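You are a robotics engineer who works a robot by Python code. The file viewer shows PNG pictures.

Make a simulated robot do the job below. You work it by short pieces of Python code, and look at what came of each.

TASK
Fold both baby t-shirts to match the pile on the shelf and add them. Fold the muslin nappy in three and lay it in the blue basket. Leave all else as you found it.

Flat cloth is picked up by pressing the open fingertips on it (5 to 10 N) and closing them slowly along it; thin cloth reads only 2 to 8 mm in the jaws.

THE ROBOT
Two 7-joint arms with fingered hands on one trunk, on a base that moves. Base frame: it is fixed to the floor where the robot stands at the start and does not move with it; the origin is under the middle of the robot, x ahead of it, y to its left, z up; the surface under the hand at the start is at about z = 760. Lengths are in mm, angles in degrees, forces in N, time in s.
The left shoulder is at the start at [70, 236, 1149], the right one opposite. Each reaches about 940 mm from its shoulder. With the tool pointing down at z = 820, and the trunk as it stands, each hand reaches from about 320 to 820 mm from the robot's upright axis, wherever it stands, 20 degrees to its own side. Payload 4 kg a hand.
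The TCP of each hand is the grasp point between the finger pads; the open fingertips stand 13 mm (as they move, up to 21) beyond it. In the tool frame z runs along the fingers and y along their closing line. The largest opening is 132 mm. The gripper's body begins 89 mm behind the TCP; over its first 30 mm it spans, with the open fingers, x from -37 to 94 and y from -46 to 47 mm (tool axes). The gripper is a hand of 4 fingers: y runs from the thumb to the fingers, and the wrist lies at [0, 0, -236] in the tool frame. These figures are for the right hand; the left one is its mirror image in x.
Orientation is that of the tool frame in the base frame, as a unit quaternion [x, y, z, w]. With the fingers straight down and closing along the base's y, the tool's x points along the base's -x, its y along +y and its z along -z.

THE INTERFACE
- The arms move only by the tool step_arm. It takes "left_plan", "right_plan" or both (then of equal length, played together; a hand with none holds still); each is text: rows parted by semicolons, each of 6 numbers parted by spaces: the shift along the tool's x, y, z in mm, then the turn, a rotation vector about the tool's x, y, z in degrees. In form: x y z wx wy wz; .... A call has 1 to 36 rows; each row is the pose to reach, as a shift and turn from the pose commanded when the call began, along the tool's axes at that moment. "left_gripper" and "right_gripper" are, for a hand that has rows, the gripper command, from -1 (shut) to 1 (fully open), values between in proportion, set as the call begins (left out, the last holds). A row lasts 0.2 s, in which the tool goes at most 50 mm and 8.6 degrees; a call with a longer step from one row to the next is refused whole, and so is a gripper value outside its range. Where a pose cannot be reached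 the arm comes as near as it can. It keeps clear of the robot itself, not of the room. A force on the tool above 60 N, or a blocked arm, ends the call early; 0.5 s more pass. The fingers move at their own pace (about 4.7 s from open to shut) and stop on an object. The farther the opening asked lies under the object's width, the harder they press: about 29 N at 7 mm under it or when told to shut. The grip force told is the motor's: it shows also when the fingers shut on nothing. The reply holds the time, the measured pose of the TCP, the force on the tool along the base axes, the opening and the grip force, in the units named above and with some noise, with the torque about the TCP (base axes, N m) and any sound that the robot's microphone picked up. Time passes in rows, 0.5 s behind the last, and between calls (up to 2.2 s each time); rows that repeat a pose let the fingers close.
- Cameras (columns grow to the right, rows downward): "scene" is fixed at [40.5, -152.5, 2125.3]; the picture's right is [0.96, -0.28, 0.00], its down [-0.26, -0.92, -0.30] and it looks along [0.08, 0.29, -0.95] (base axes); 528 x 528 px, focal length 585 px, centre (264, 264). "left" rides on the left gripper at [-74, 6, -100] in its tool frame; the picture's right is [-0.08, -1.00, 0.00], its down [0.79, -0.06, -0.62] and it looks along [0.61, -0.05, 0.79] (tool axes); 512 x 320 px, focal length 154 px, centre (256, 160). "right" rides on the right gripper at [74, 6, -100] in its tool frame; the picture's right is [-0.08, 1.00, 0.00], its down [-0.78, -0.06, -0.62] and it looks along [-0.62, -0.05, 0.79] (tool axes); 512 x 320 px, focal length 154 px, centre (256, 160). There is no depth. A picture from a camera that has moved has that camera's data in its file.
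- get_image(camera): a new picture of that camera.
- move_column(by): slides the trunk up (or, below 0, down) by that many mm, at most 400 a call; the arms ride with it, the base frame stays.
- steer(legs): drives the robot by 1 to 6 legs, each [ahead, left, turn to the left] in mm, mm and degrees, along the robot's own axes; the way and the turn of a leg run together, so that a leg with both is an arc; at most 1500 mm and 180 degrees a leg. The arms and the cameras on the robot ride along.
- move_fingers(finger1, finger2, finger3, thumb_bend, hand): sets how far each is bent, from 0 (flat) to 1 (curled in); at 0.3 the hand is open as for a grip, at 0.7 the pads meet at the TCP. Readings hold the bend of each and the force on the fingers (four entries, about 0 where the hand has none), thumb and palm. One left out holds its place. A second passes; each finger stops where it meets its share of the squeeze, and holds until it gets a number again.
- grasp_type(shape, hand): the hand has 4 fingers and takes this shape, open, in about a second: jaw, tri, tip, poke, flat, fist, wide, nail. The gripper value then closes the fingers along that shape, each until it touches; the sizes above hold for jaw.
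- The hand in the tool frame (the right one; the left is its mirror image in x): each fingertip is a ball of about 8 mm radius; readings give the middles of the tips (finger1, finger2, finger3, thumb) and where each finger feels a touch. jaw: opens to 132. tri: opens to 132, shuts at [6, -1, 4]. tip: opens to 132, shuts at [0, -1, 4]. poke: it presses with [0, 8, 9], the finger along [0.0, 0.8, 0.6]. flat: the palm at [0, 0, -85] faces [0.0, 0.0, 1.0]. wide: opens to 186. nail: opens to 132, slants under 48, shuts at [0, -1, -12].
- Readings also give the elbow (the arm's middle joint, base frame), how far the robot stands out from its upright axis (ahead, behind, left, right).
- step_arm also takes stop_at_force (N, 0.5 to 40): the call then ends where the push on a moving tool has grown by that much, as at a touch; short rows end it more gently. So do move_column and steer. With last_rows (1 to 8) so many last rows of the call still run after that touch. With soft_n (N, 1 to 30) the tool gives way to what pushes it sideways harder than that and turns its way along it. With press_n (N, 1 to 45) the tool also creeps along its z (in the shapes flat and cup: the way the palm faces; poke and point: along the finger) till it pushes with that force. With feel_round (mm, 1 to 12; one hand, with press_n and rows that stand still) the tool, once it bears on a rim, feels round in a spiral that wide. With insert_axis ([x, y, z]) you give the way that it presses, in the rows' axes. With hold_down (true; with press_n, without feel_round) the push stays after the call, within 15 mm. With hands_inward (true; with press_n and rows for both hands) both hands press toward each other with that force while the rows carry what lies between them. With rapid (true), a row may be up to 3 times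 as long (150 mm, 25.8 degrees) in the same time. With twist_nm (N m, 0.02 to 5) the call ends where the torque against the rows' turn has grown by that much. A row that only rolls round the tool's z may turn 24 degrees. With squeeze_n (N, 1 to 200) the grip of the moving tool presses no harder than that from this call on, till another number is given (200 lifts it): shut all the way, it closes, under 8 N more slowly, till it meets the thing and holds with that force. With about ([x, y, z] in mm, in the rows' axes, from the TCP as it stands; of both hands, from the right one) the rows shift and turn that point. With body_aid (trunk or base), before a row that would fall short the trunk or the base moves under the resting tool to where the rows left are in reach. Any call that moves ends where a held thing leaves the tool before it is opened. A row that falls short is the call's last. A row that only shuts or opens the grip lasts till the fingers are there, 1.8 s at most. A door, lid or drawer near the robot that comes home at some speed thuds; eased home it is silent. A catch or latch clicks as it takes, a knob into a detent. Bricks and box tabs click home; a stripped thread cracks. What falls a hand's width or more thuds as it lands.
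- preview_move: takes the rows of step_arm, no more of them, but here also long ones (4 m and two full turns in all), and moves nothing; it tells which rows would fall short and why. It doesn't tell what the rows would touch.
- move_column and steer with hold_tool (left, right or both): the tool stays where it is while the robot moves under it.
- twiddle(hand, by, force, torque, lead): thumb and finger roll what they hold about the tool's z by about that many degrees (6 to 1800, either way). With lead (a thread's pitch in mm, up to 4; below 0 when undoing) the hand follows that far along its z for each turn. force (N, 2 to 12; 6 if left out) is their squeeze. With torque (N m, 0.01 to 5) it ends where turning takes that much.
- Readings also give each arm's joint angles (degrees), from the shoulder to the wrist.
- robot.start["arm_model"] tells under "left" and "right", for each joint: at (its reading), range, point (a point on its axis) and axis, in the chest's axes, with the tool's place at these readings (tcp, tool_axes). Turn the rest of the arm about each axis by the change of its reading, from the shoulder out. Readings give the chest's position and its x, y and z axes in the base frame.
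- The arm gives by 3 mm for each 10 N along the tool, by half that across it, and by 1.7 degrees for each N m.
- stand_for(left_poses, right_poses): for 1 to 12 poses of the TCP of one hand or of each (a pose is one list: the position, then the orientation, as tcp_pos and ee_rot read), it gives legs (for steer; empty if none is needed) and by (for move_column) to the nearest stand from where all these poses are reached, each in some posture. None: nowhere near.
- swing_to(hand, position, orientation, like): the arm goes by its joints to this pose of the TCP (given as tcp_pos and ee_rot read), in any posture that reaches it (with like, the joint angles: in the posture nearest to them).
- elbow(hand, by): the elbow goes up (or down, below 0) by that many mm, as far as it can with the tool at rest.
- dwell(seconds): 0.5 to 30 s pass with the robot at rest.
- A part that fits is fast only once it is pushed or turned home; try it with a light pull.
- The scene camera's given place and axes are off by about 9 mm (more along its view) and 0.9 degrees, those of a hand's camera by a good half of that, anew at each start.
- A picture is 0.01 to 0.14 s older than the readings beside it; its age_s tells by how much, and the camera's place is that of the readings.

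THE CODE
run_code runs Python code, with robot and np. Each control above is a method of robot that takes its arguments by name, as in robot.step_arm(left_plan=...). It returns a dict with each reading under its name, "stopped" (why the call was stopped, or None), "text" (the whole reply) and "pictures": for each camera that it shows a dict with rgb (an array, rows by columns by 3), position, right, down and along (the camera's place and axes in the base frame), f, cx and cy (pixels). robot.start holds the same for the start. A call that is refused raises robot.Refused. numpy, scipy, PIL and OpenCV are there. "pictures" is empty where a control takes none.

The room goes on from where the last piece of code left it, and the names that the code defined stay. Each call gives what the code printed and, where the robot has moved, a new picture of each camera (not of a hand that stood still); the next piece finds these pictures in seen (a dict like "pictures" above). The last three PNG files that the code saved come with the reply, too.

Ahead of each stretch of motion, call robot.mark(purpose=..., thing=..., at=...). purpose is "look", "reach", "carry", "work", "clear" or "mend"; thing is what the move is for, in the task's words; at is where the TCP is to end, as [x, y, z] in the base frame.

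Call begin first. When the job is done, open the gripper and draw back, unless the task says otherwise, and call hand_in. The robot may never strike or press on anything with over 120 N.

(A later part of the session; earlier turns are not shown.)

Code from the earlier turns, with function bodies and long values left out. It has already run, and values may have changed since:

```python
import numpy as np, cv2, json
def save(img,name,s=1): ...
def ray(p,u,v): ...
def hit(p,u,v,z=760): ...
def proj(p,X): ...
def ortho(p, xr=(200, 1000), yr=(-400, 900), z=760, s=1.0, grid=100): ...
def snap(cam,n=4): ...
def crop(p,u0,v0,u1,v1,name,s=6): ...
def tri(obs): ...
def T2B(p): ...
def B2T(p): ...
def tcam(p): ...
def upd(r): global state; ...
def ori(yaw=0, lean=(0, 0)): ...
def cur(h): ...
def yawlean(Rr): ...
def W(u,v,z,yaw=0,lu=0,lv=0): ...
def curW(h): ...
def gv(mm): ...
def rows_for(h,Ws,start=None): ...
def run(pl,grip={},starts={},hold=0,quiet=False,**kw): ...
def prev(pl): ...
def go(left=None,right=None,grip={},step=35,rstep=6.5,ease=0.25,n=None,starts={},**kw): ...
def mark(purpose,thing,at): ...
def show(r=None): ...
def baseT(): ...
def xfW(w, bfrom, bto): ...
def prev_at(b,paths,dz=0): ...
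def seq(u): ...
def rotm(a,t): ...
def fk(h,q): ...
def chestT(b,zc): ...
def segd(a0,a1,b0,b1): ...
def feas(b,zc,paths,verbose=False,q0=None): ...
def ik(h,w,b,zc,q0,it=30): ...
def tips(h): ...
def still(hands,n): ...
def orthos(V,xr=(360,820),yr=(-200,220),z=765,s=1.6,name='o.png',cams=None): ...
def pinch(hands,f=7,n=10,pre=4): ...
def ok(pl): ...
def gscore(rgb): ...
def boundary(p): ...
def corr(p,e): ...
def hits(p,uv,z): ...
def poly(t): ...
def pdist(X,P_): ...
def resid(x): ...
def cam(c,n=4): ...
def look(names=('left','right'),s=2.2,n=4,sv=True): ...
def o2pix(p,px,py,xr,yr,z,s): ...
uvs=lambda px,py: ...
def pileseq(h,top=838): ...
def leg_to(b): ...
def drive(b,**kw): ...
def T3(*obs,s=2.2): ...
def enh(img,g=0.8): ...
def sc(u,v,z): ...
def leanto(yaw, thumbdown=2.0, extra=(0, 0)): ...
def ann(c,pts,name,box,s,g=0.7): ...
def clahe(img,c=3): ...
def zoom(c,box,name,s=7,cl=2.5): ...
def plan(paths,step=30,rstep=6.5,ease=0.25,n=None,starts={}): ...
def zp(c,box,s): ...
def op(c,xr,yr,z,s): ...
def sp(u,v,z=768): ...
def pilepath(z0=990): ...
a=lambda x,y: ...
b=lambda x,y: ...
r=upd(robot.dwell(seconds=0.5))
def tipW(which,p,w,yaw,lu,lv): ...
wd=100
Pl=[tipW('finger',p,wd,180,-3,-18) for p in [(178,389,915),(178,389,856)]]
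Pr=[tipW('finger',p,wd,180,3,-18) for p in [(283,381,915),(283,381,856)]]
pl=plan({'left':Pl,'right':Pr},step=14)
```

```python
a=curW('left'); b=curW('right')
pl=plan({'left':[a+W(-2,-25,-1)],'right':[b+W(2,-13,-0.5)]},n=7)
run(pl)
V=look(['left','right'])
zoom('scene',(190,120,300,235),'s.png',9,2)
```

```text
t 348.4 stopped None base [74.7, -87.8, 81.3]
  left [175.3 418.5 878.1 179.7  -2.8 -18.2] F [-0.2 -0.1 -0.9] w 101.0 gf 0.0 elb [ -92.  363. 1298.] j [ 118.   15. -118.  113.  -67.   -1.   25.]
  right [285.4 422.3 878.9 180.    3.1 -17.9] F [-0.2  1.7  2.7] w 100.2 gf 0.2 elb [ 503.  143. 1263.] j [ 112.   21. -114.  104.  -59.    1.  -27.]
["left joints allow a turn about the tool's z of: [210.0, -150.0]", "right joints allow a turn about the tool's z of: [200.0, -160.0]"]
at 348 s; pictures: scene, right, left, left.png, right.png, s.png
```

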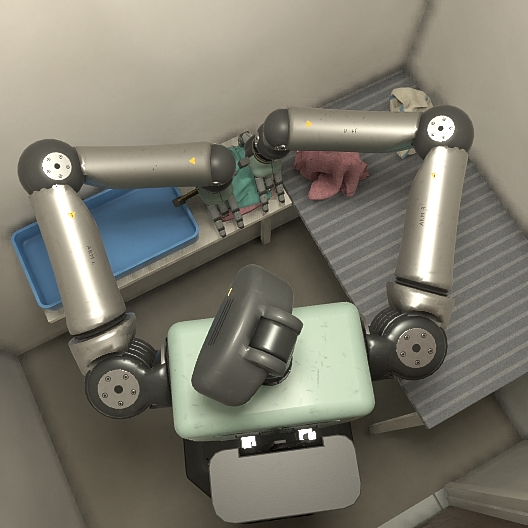

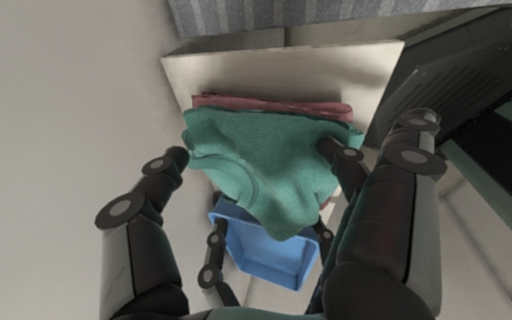

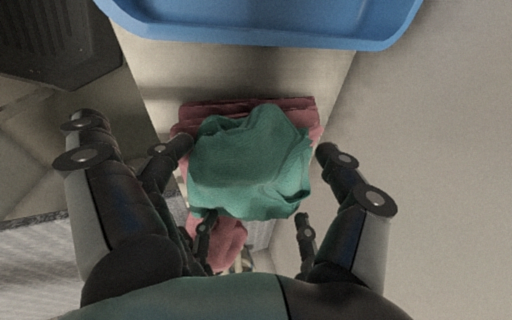

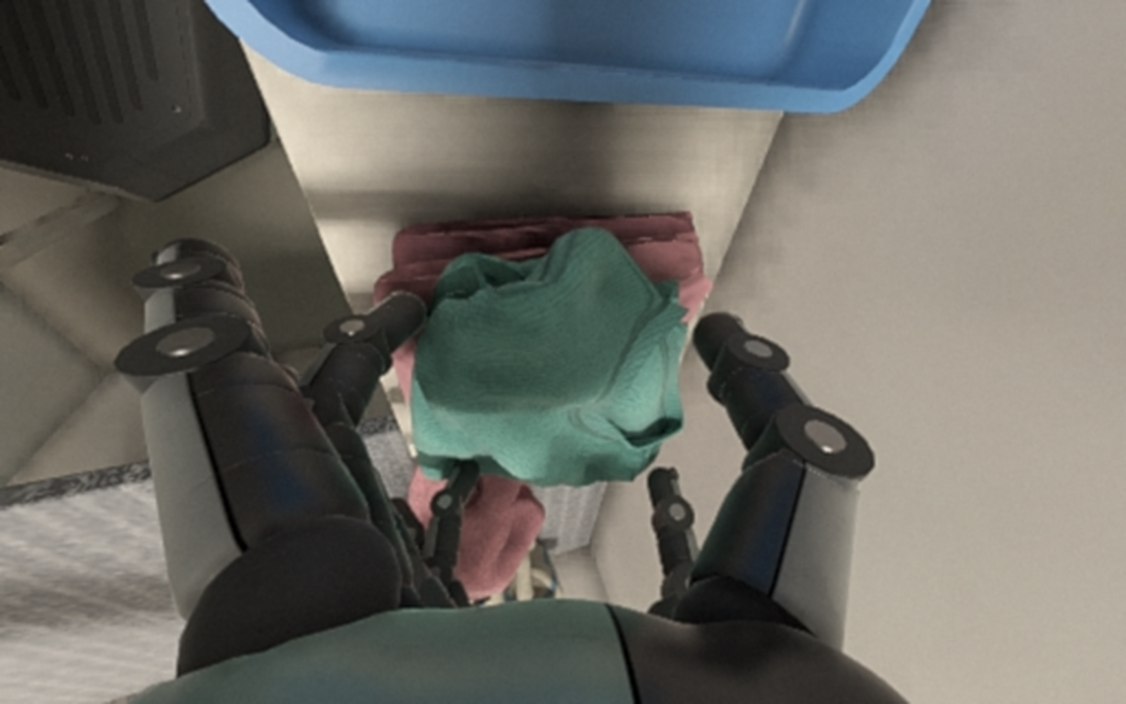

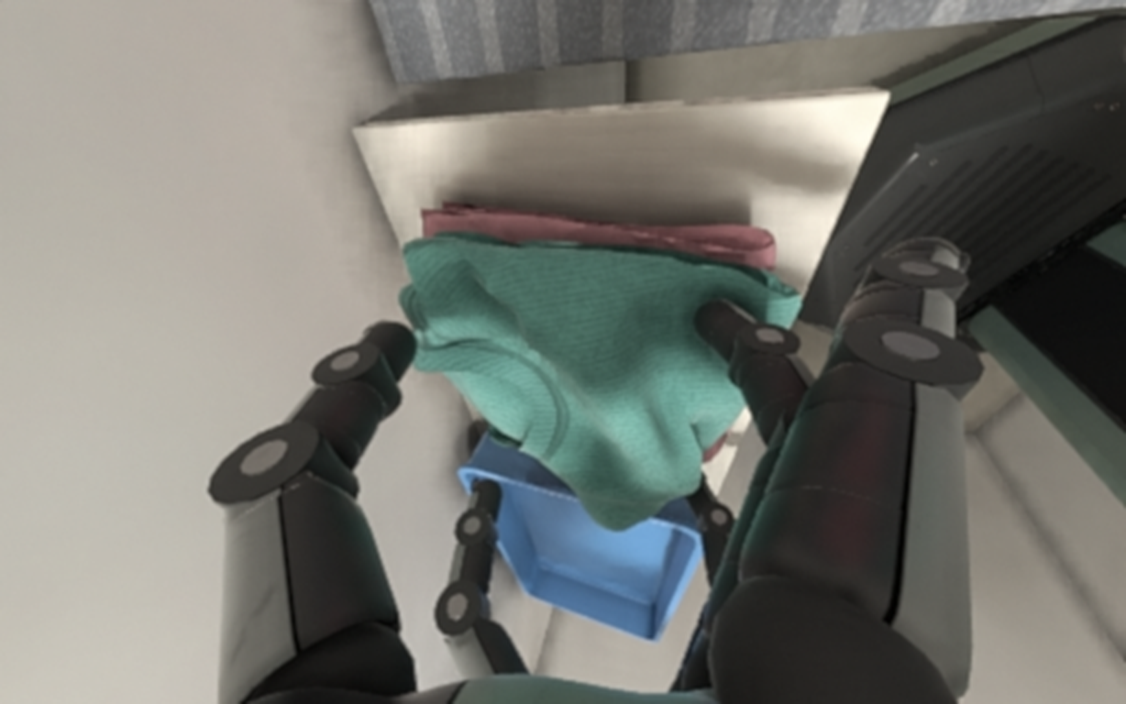

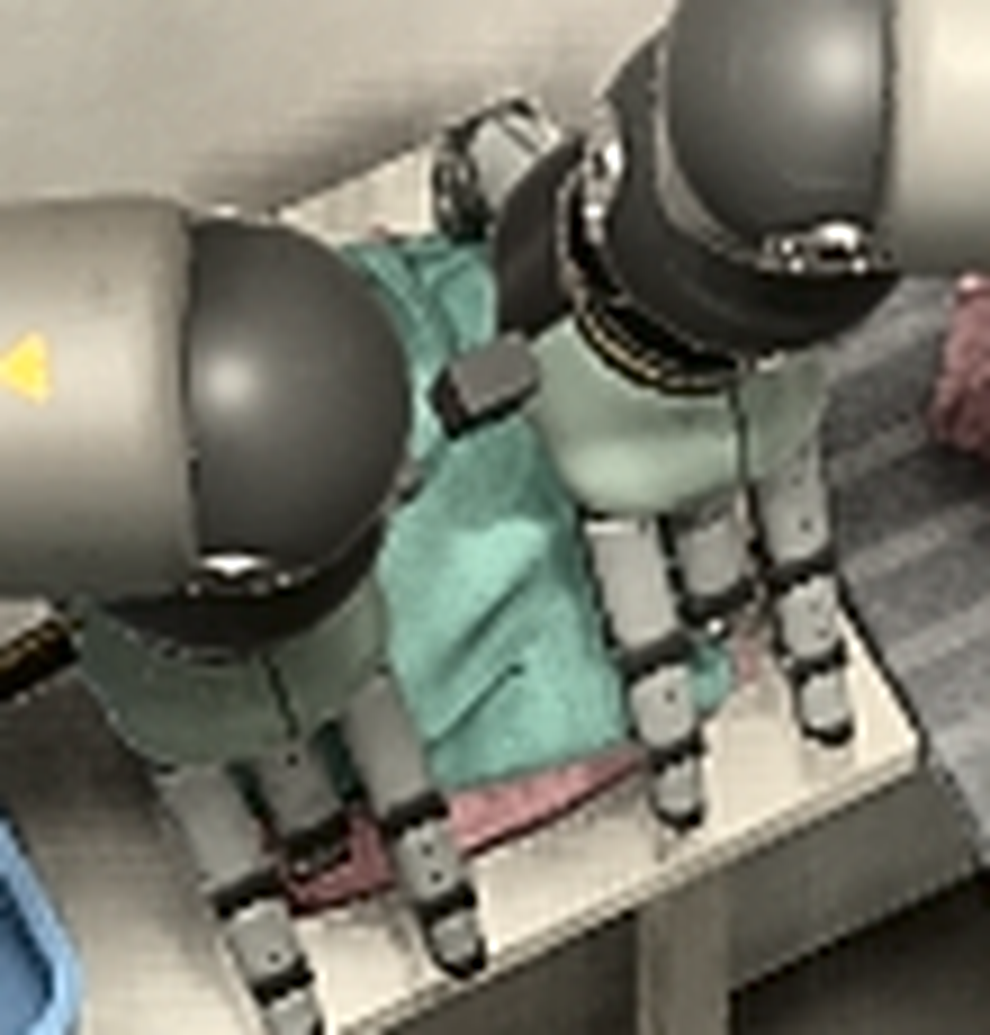

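```python
a=lambda x,y:(V['left'],x/2.2,y/2.2)
for nm,xy in (('shoulder',(592,230)),('junction',(655,290)),('foldcorner',(470,255)),('hemcorner',(672,283))):
    print(nm,[hit(*a(*xy),z).round() for z in (848,865,885)])
Pl=[tipW('finger',(176,355,900),wd,180,-3,-10),tipW('thumb',(174,455,925),wd,180,-3,8),tipW('thumb',(174,449,900),wd,180,-3,16),tipW('thumb',(174,449,857),wd,180,-3,16)]
print(np.round(Pl))
pl=plan({'left':Pl},step=16)
ok(pl)
```

```text
shoulder [array([150., 438., 848.]), array([143., 430., 865.]), array([135., 421., 885.])]
junction [array([181., 475., 848.]), array([170., 462., 865.]), array([156., 447., 885.])]
foldcorner [array([157., 391., 848.]), array([149., 390., 865.]), array([139., 389., 885.])]
hemcorner [array([178., 483., 848.]), array([167., 469., 865.]), array([154., 452., 885.])]
[[175. 411. 915. 180.  -3. -10.]
 [174. 398. 938. 180.  -3.   8.]
 [173. 394. 920. 180.  -3.  16.]
 [173. 394. 877. 180.  -3.  16.]]
at 348 s; pictures: scene
```

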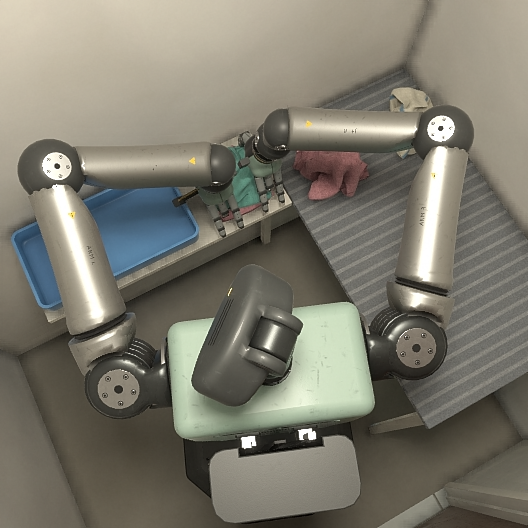

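```python
Pl=[tipW('finger',(176,355,900),wd,180,-3,-10),tipW('thumb',(178,452,928),wd,180,-3,8),tipW('thumb',(179,444,900),wd,180,-3,16),tipW('thumb',(179,444,856),wd,180,-3,16)]
pl=plan({'left':Pl},step=16)
if ok(pl):
    run(pl); print(tips('left').round())
    V=look(['left','right'])
```

```text
t 351.4 stopped None base [74.7, -87.8, 81.3]
  left [177.9 389.6 876.3 180.2  -3.1  16. ] F [ 0.5 -0.3  1.4] w 101.0 gf 0.1 elb [-111.  381. 1258.] j [ 111.   20. -116.   93.  -66.   34.    6.]
  right [285.5 422.2 879.  180.    3.1 -17.9] F [-0.3  1.3  2.5] w 100.3 gf 0.2 elb [ 503.  143. 1263.] j [ 112.   21. -114.  104.  -59.    1.  -27.]
["left joints allow a turn about the tool's z of: [190.0, -170.0]"]
[[154. 294. 915.]
 [177. 332. 887.]
 [200. 295. 919.]
 [179. 446. 856.]]
at 352 s; pictures: scene, left, left.png, right.png
```

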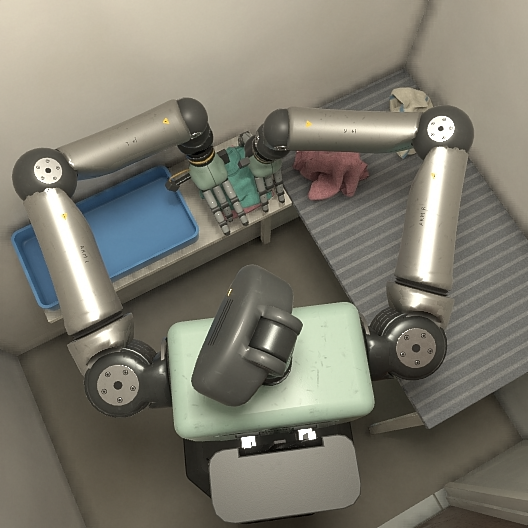

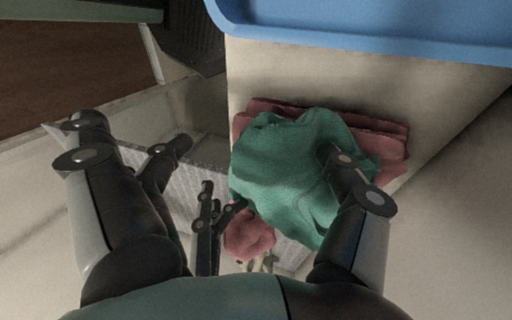

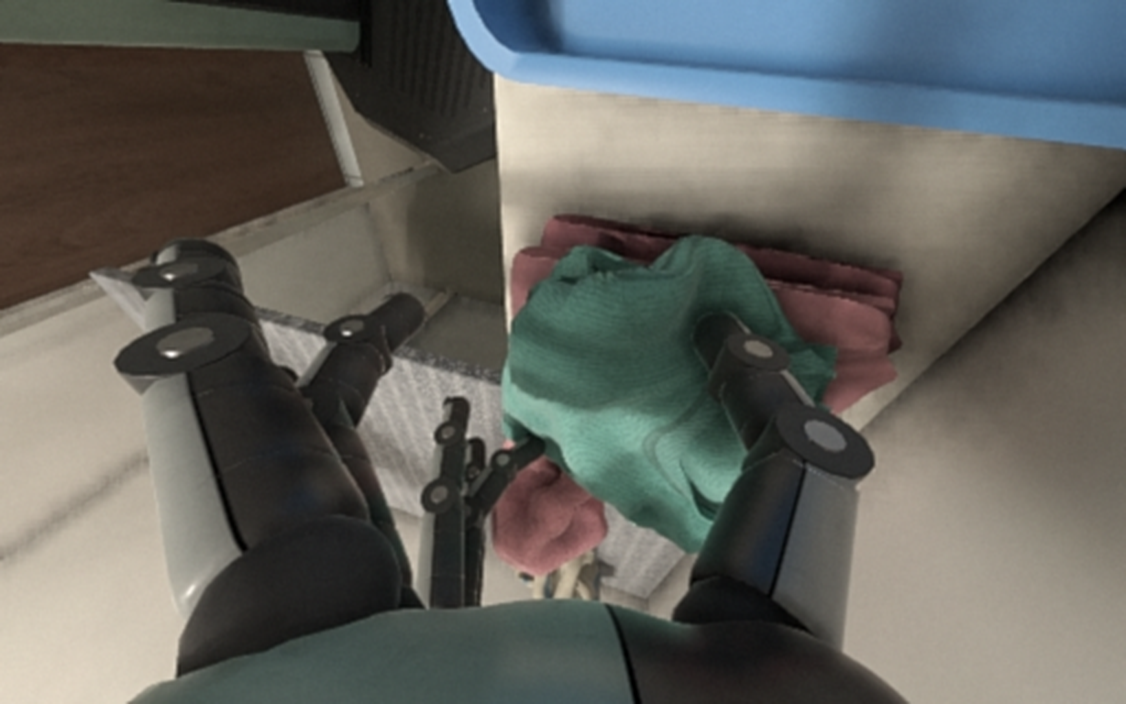

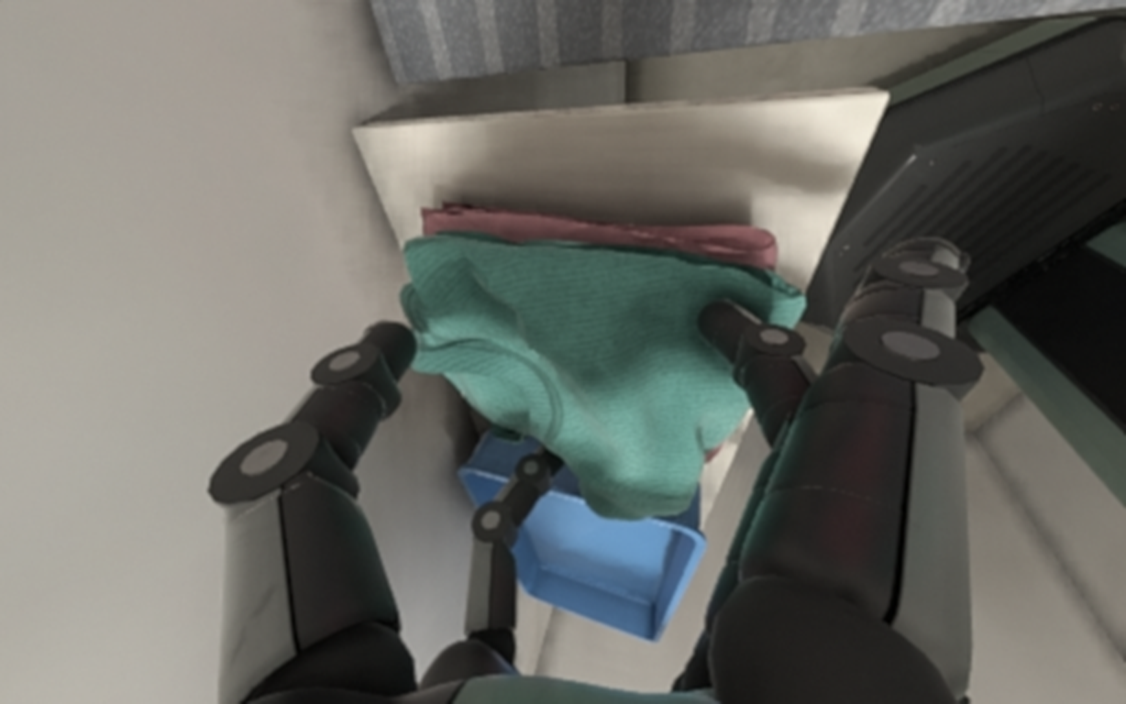

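```python
a=curW('left')
pl=plan({'left':[a+W(0,4,-1.5),a+W(2,36,-2.5)]},n=8)
run(pl); print(tips('left').round())
V=look(['left','right'])
zoom('scene',(190,120,300,235),'s.png',9,2)
```

```text
t 354.6 stopped None base [74.7, -87.8, 81.3]
  left [180.2 425.4 874.1 180.2  -3.1  16. ] F [ 0.9 -0.7  1.1] w 100.5 gf 0.0 elb [ -96.  380. 1256.] j [ 111.   17. -119.   85.  -66.   38.   -1.]
  right [285.5 421.9 878.9 180.    3.1 -17.8] F [-0.3  1.   2.9] w 100.6 gf 0.0 elb [ 503.  143. 1263.] j [ 112.   21. -114.  104.  -59.    2.  -27.]
["left joints allow a turn about the tool's z of: [190.0, -180.0]"]
[[156. 329. 913.]
 [180. 368. 885.]
 [202. 331. 917.]
 [180. 482. 854.]]
at 355 s; pictures: scene, left, left.png, right.png, s.png
```

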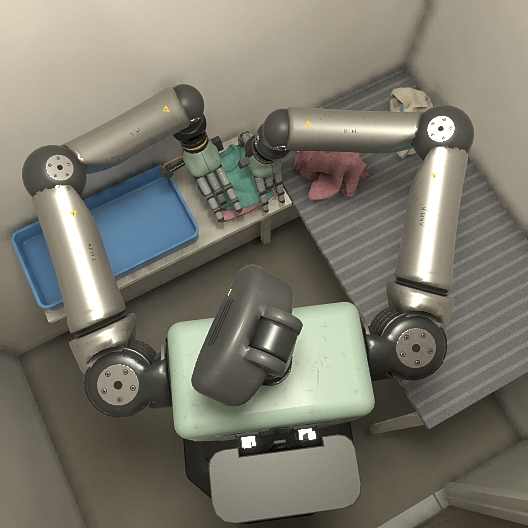

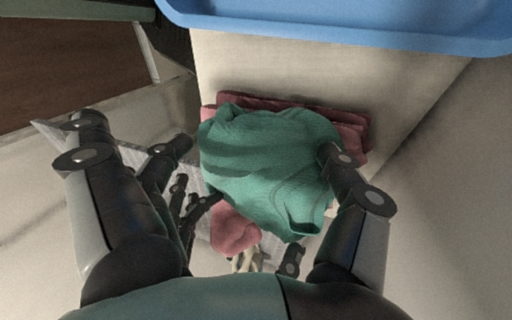

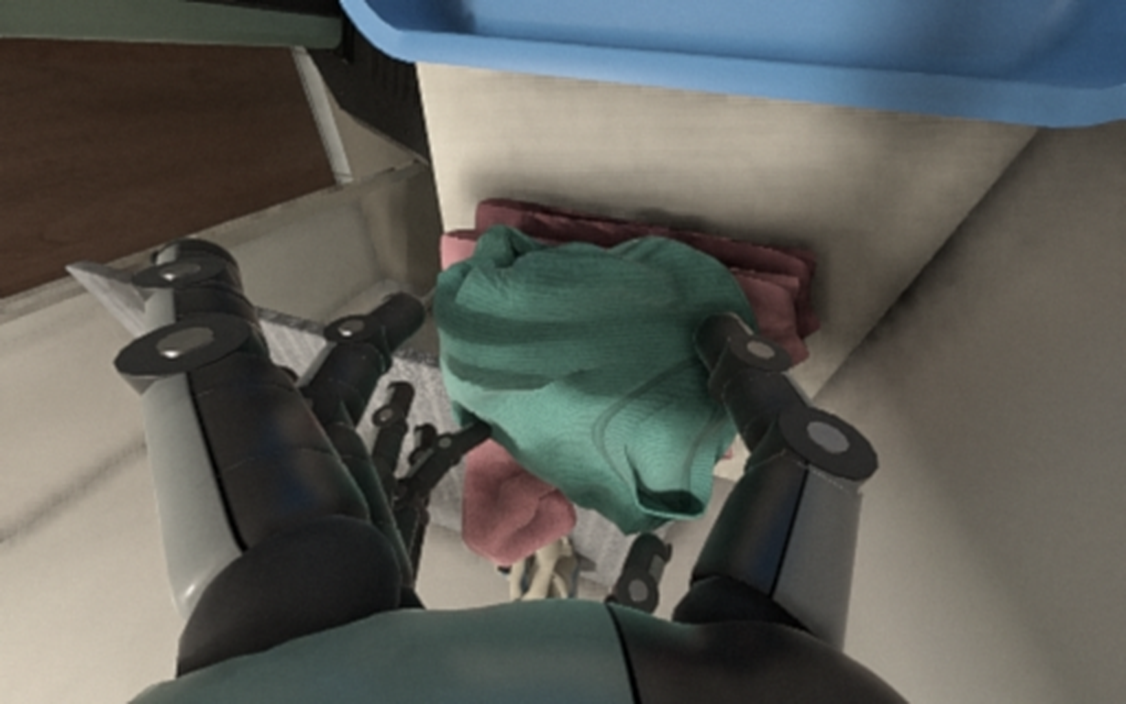

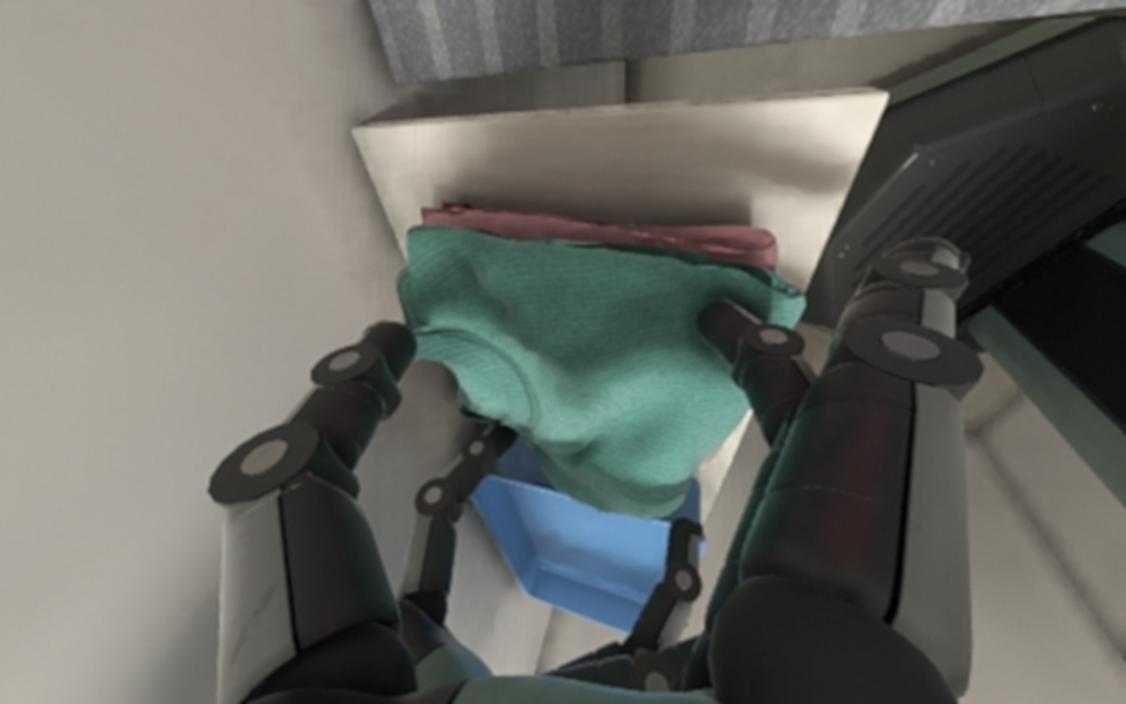

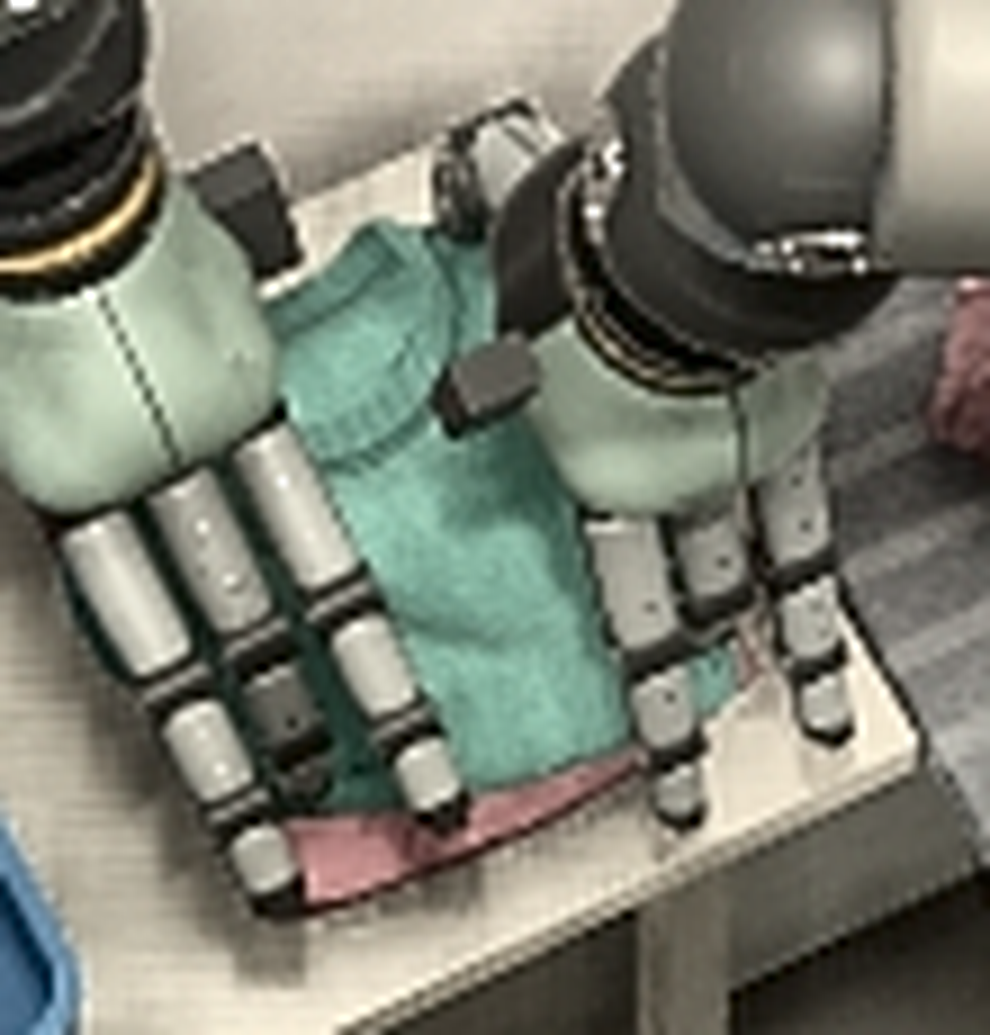

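```python
a=curW('left'); b=curW('right')
pl=plan({'left':[a+W(0,-1,25,0,0,-2),W(150,425,950,180,-5,-2)],'right':[b+W(0,0,25,0,0,2),W(322,425,950,180,5,-5)]},step=22)
if ok(pl):
    run(pl)
    V=look(sv=False,n=8)
    zoom('left',(185,80,335,210),'l.png',7,2)
    zoom('right',(185,80,335,215),'r.png',7,2)
    orthos(V,(100,380),(290,580),865,2.2,'o.png')
```

```text
t 356.8 stopped None base [74.7, -87.8, 81.3]
  left [150.2 425.4 950.2 179.9  -5.3  -1.9] F [ 0.2 -0.1 -0.4] w 100.6 gf 0.0 elb [-160.  357. 1316.] j [ 123.   26. -114.  106.  -68.   23.   10.]
  right [322.  424.7 949.2 180.1   5.1  -5.3] F [-0.2 -0.1  0. ] w 101.1 gf 0.1 elb [ 487.  138. 1297.] j [ 118.   19. -113.   89.  -69.   26.  -40.]
["left joints allow a turn about the tool's z of: [190.0, -160.0]", "right joints allow a turn about the tool's z of: [210.0, -150.0]"]
at 357 s; pictures: scene, right, left, l.png, r.png, o.png
```

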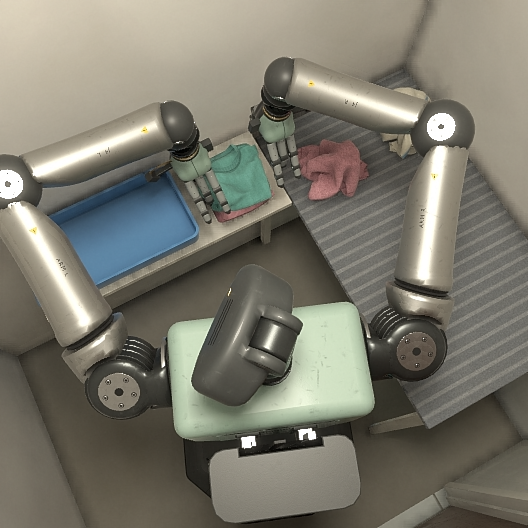

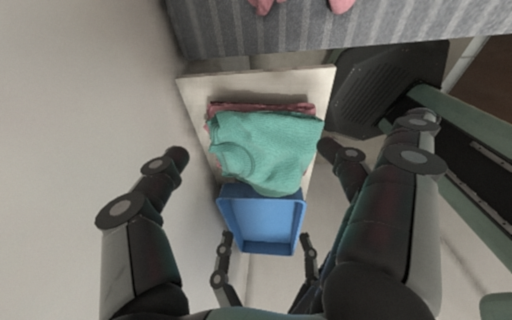

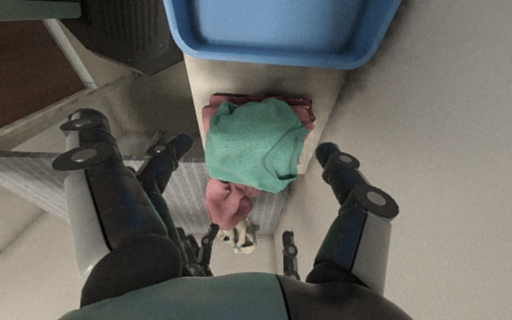

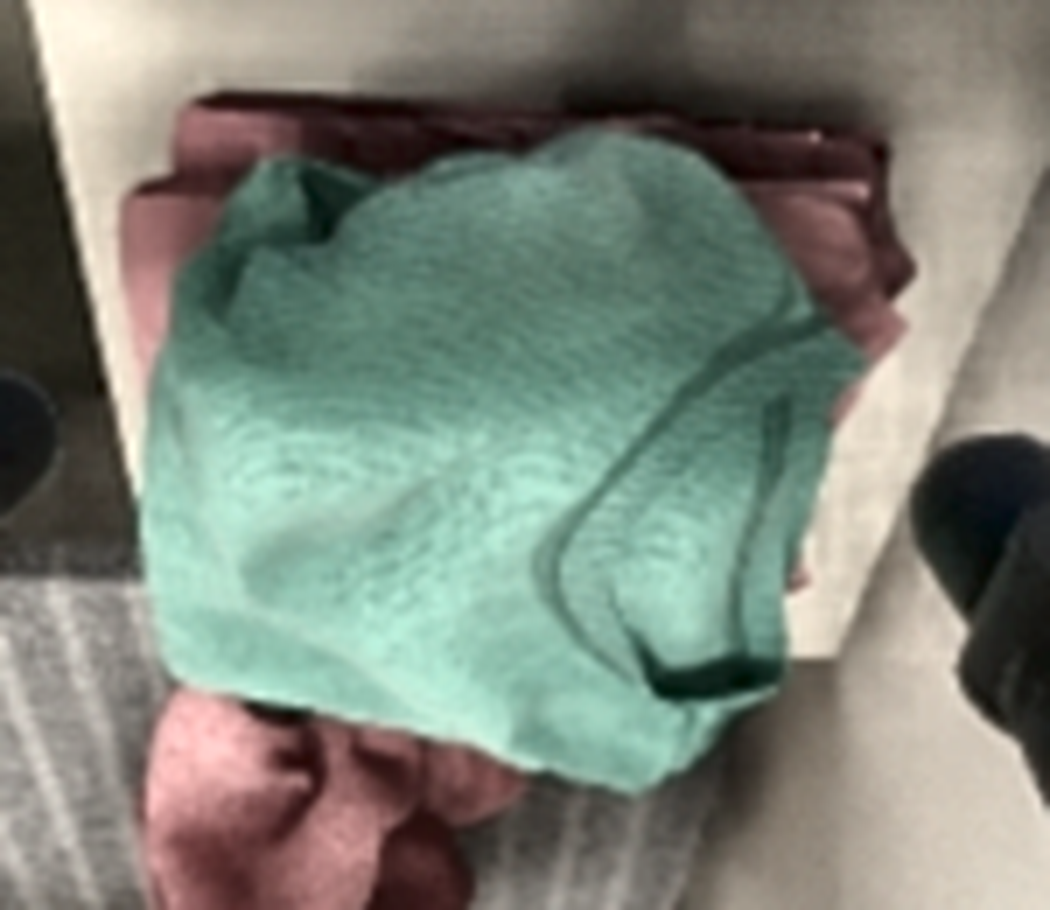

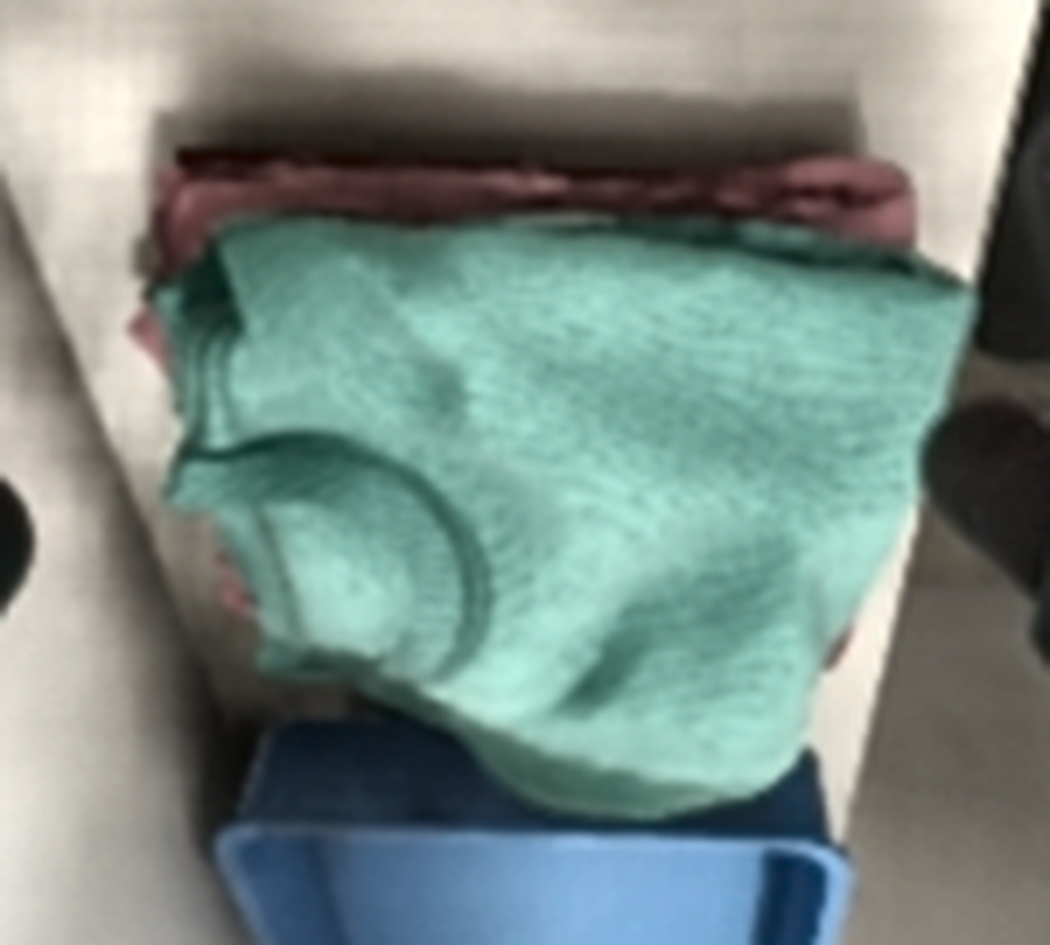

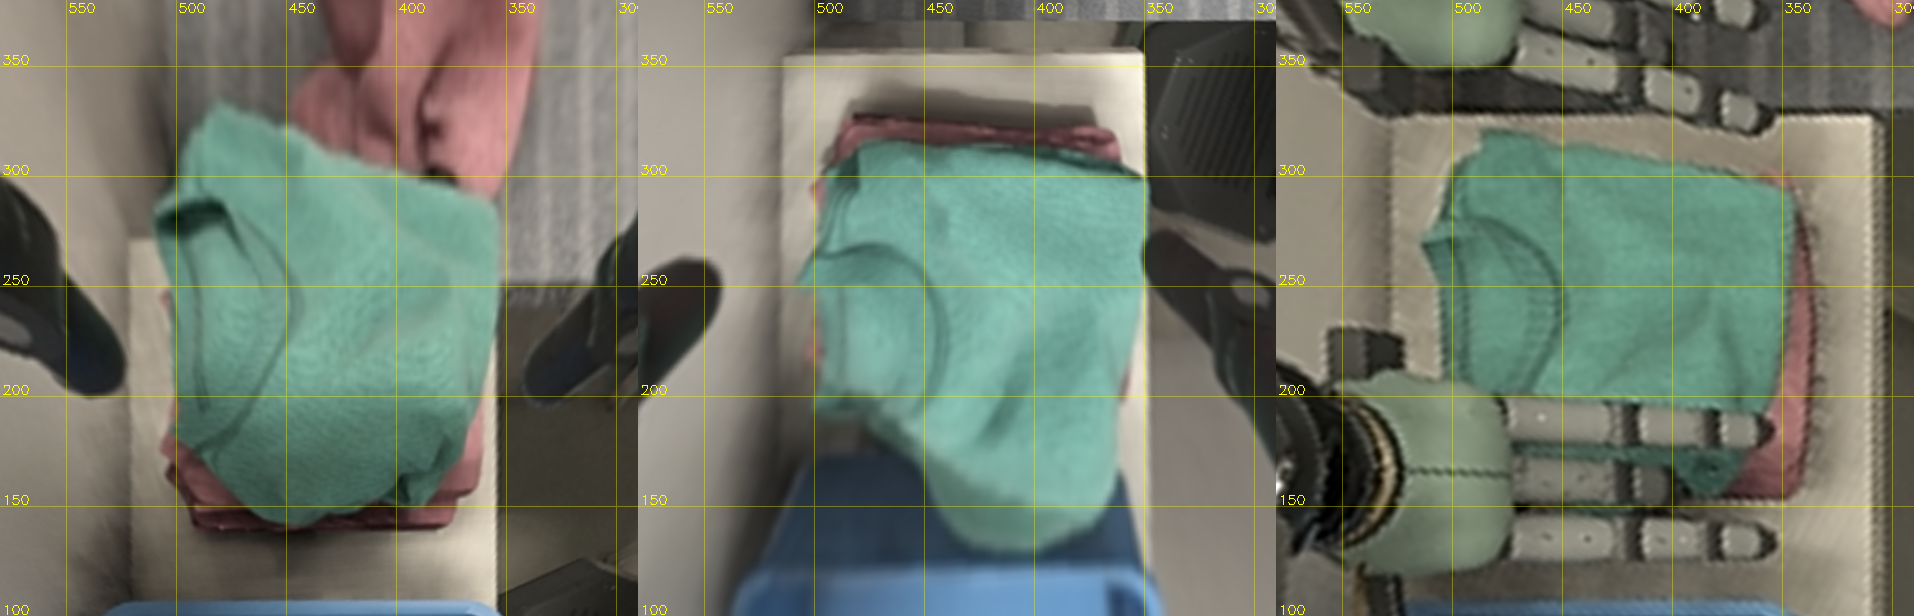

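```python
pl=plan({'left':[W(165,400,935,180,-4,-6),W(171,394,900,180,-3,-8),W(171,394,862,180,-3,-8)]},step=7)
print(len(pl['left']))
if ok(pl):
    mark('mend','green t-shirt front corner on the pile',(171,394,860))
    run(pl,grip={'left':27})
    print(tips('left').round())
    V=look(['left','right'])
```

```text
21
t 361.3 stopped None base [74.7, -87.8, 81.3]
  left [171.1 393.7 861.5 180.1  -2.8  -8. ] F [ 0.5 -0.1  1.5] w 27.5 gf 0.1 elb [-108.  372. 1281.] j [ 115.   18. -117.  111.  -65.    7.   22.]
  right [322.1 424.5 949.1 180.1   5.   -5.4] F [-0.3  0.1 -0.1] w 101.1 gf 0.2 elb [ 487.  138. 1297.] j [ 118.   19. -113.   89.  -69.   26.  -40.]
["left joints allow a turn about the tool's z of: [200.0, -150.0]"]
[[148. 293. 857.]
 [172. 373. 854.]
 [194. 292. 860.]
 [171. 416. 863.]]
at 362 s; pictures: scene, left, left.png, right.png
```

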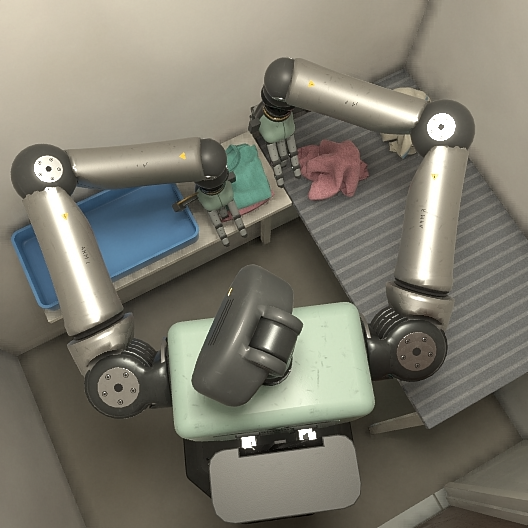

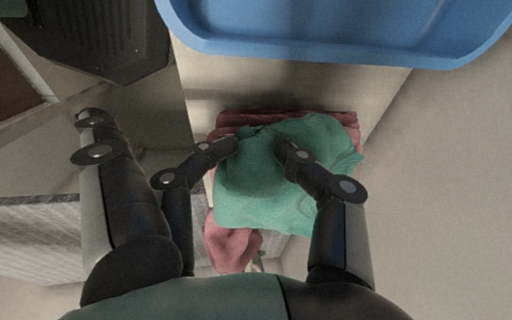

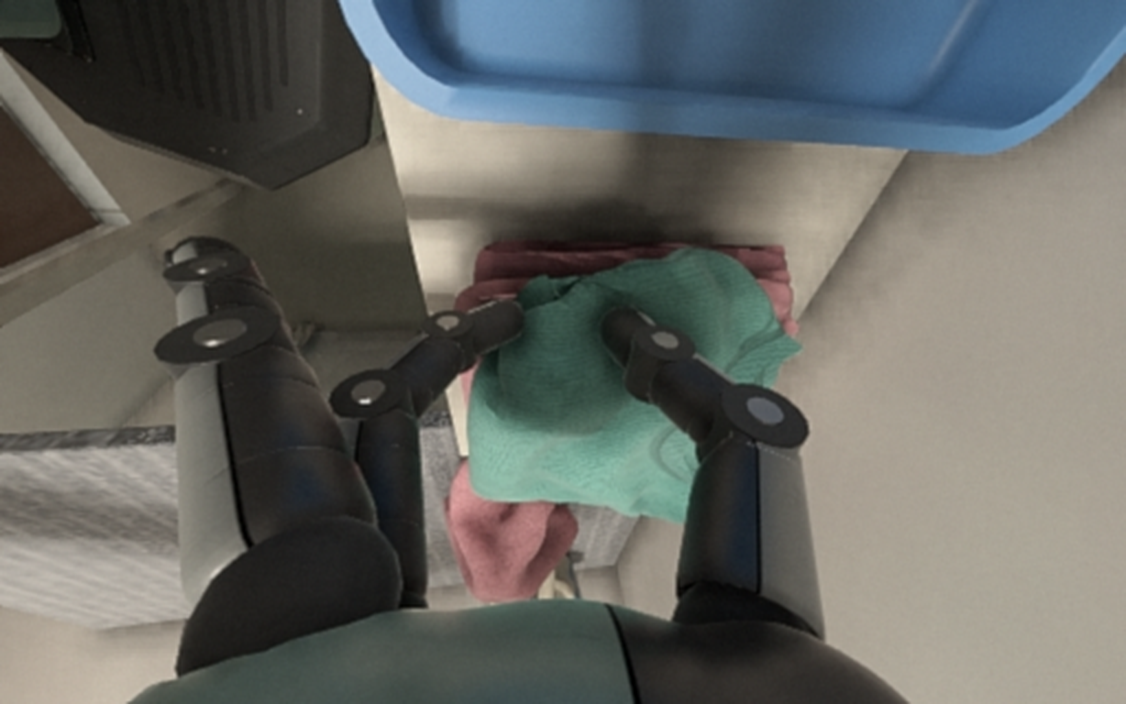

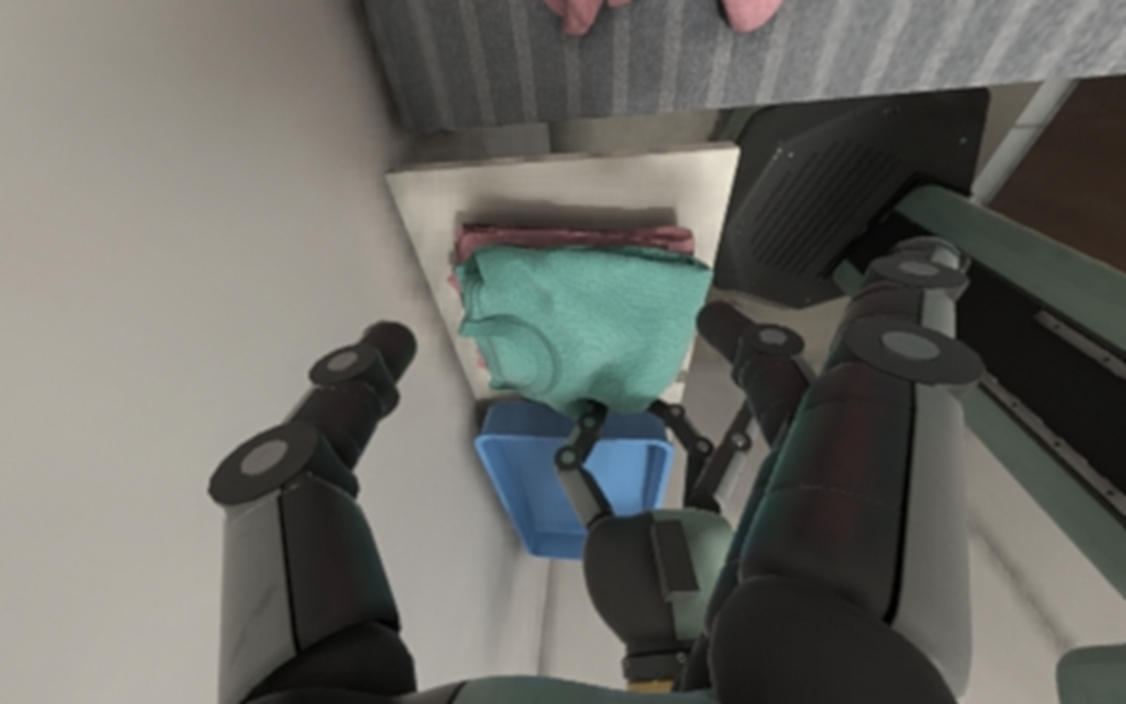

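```python
a=curW('left')
r=run(plan({'left':[a+W(0,-5,-2)]},n=5),grip={'left':0})
a=curW('left')
r=run(plan({'left':[a+W(0,-10,5),a+W(1,-29,5)]},n=6))
V=look(['left','right'])
```

```text
t 364.3 stopped None base [74.7, -87.8, 81.3]
  left [170.6 389.2 861.1 180.2  -2.9  -8. ] F [0.2 1.3 3.6] w 1.4 gf 29.2 elb [-108.  372. 1281.] j [ 115.   18. -117.  112.  -65.    7.   23.]
  right [322.  424.5 949.1 180.1   5.   -5.4] F [-0.4  0.1 -0.1] w 101.1 gf 0.1 elb [ 487.  138. 1297.] j [ 118.   19. -113.   89.  -69.   26.  -40.]
["left joints allow a turn about the tool's z of: [200.0, -150.0]"]
t 366.0 stopped None base [74.7, -87.8, 81.3]
  left [171.6 360.1 864.4 180.1  -2.8  -7.9] F [ 0.1  0.7 -0.3] w 1.4 gf 29.3 elb [-100.  369. 1288.] j [ 116.   17. -115.  117.  -65.    7.   28.]
  right [322.1 424.7 949.2 180.1   5.   -5.4] F [-0.3  0.1 -0.1] w 101.1 gf 0.1 elb [ 487.  137. 1296.] j [ 118.   19. -113.   89.  -69.   26.  -40.]
["left joints allow a turn about the tool's z of: [210.0, -140.0]"]
at 367 s; pictures: scene, left, left.png, right.png
```

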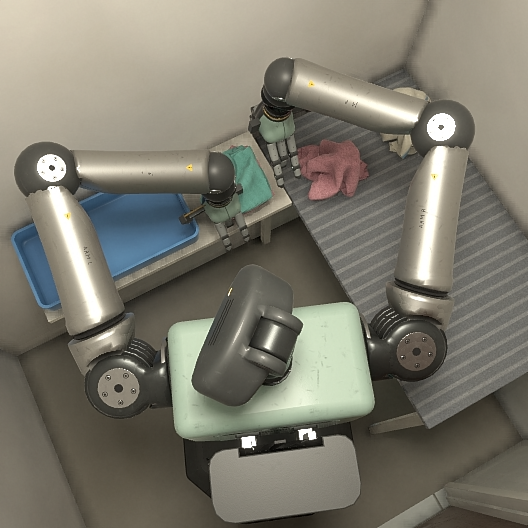

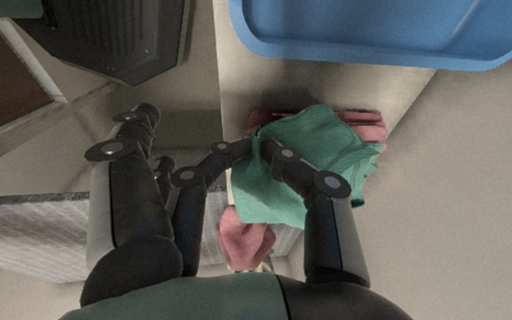

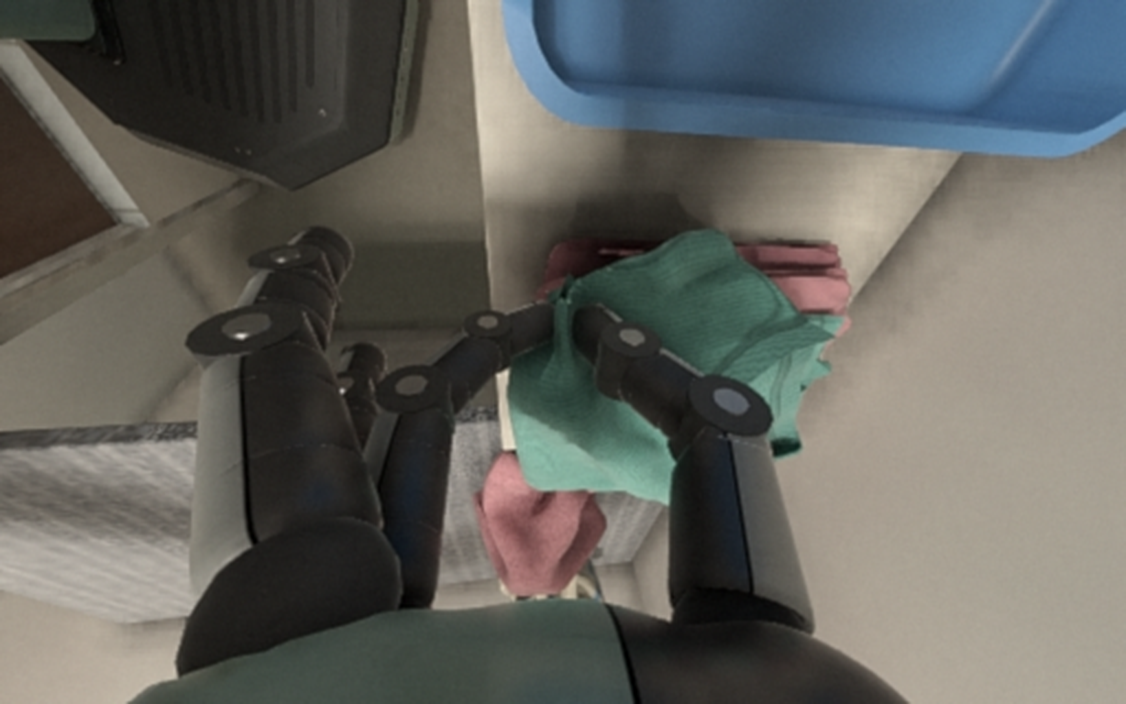

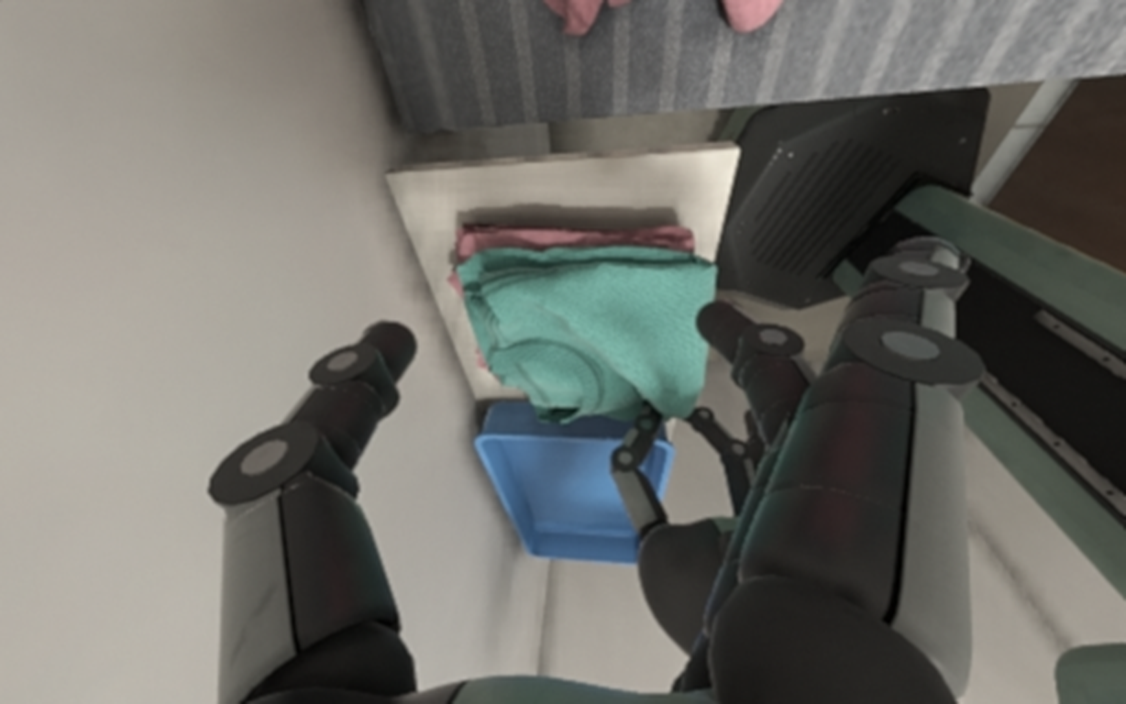

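```python
a=curW('left')
pl=plan({'left':[a+W(0,-2,22),W(165,385,930,180,-3,4),W(168,392,940,180,-3,12)]},step=12)
pl={h:np.vstack([[curW(h)]*2,p]) for h,p in pl.items()}
if ok(pl):
    run(pl,grip={'left':64})
    V=look(sv=False,n=8)
    zoom('left',(185,80,335,210),'l.png',7,2)
    zoom('right',(185,80,335,215),'r.png',7,2)
    orthos(V,(100,380),(290,580),865,2.2,'o.png')
```

```text
t 372.6 stopped None base [74.7, -87.8, 81.3]
  left [168.  391.4 940.3 180.   -3.1  11.9] F [ 0.7 -0.2 -0.5] w 64.6 gf 0.2 elb [-130.  365. 1299.] j [ 119.   22. -114.   98.  -69.   36.    7.]
  right [321.8 424.6 949.2 180.1   5.   -5.4] F [-0.3  0.1 -0.1] w 101.1 gf 0.1 elb [ 487.  137. 1296.] j [ 118.   19. -113.   89.  -69.   26.  -40.]
["left joints allow a turn about the tool's z of: [190.0, -170.0]"]
at 373 s; pictures: scene, left, l.png, r.png, o.png
```

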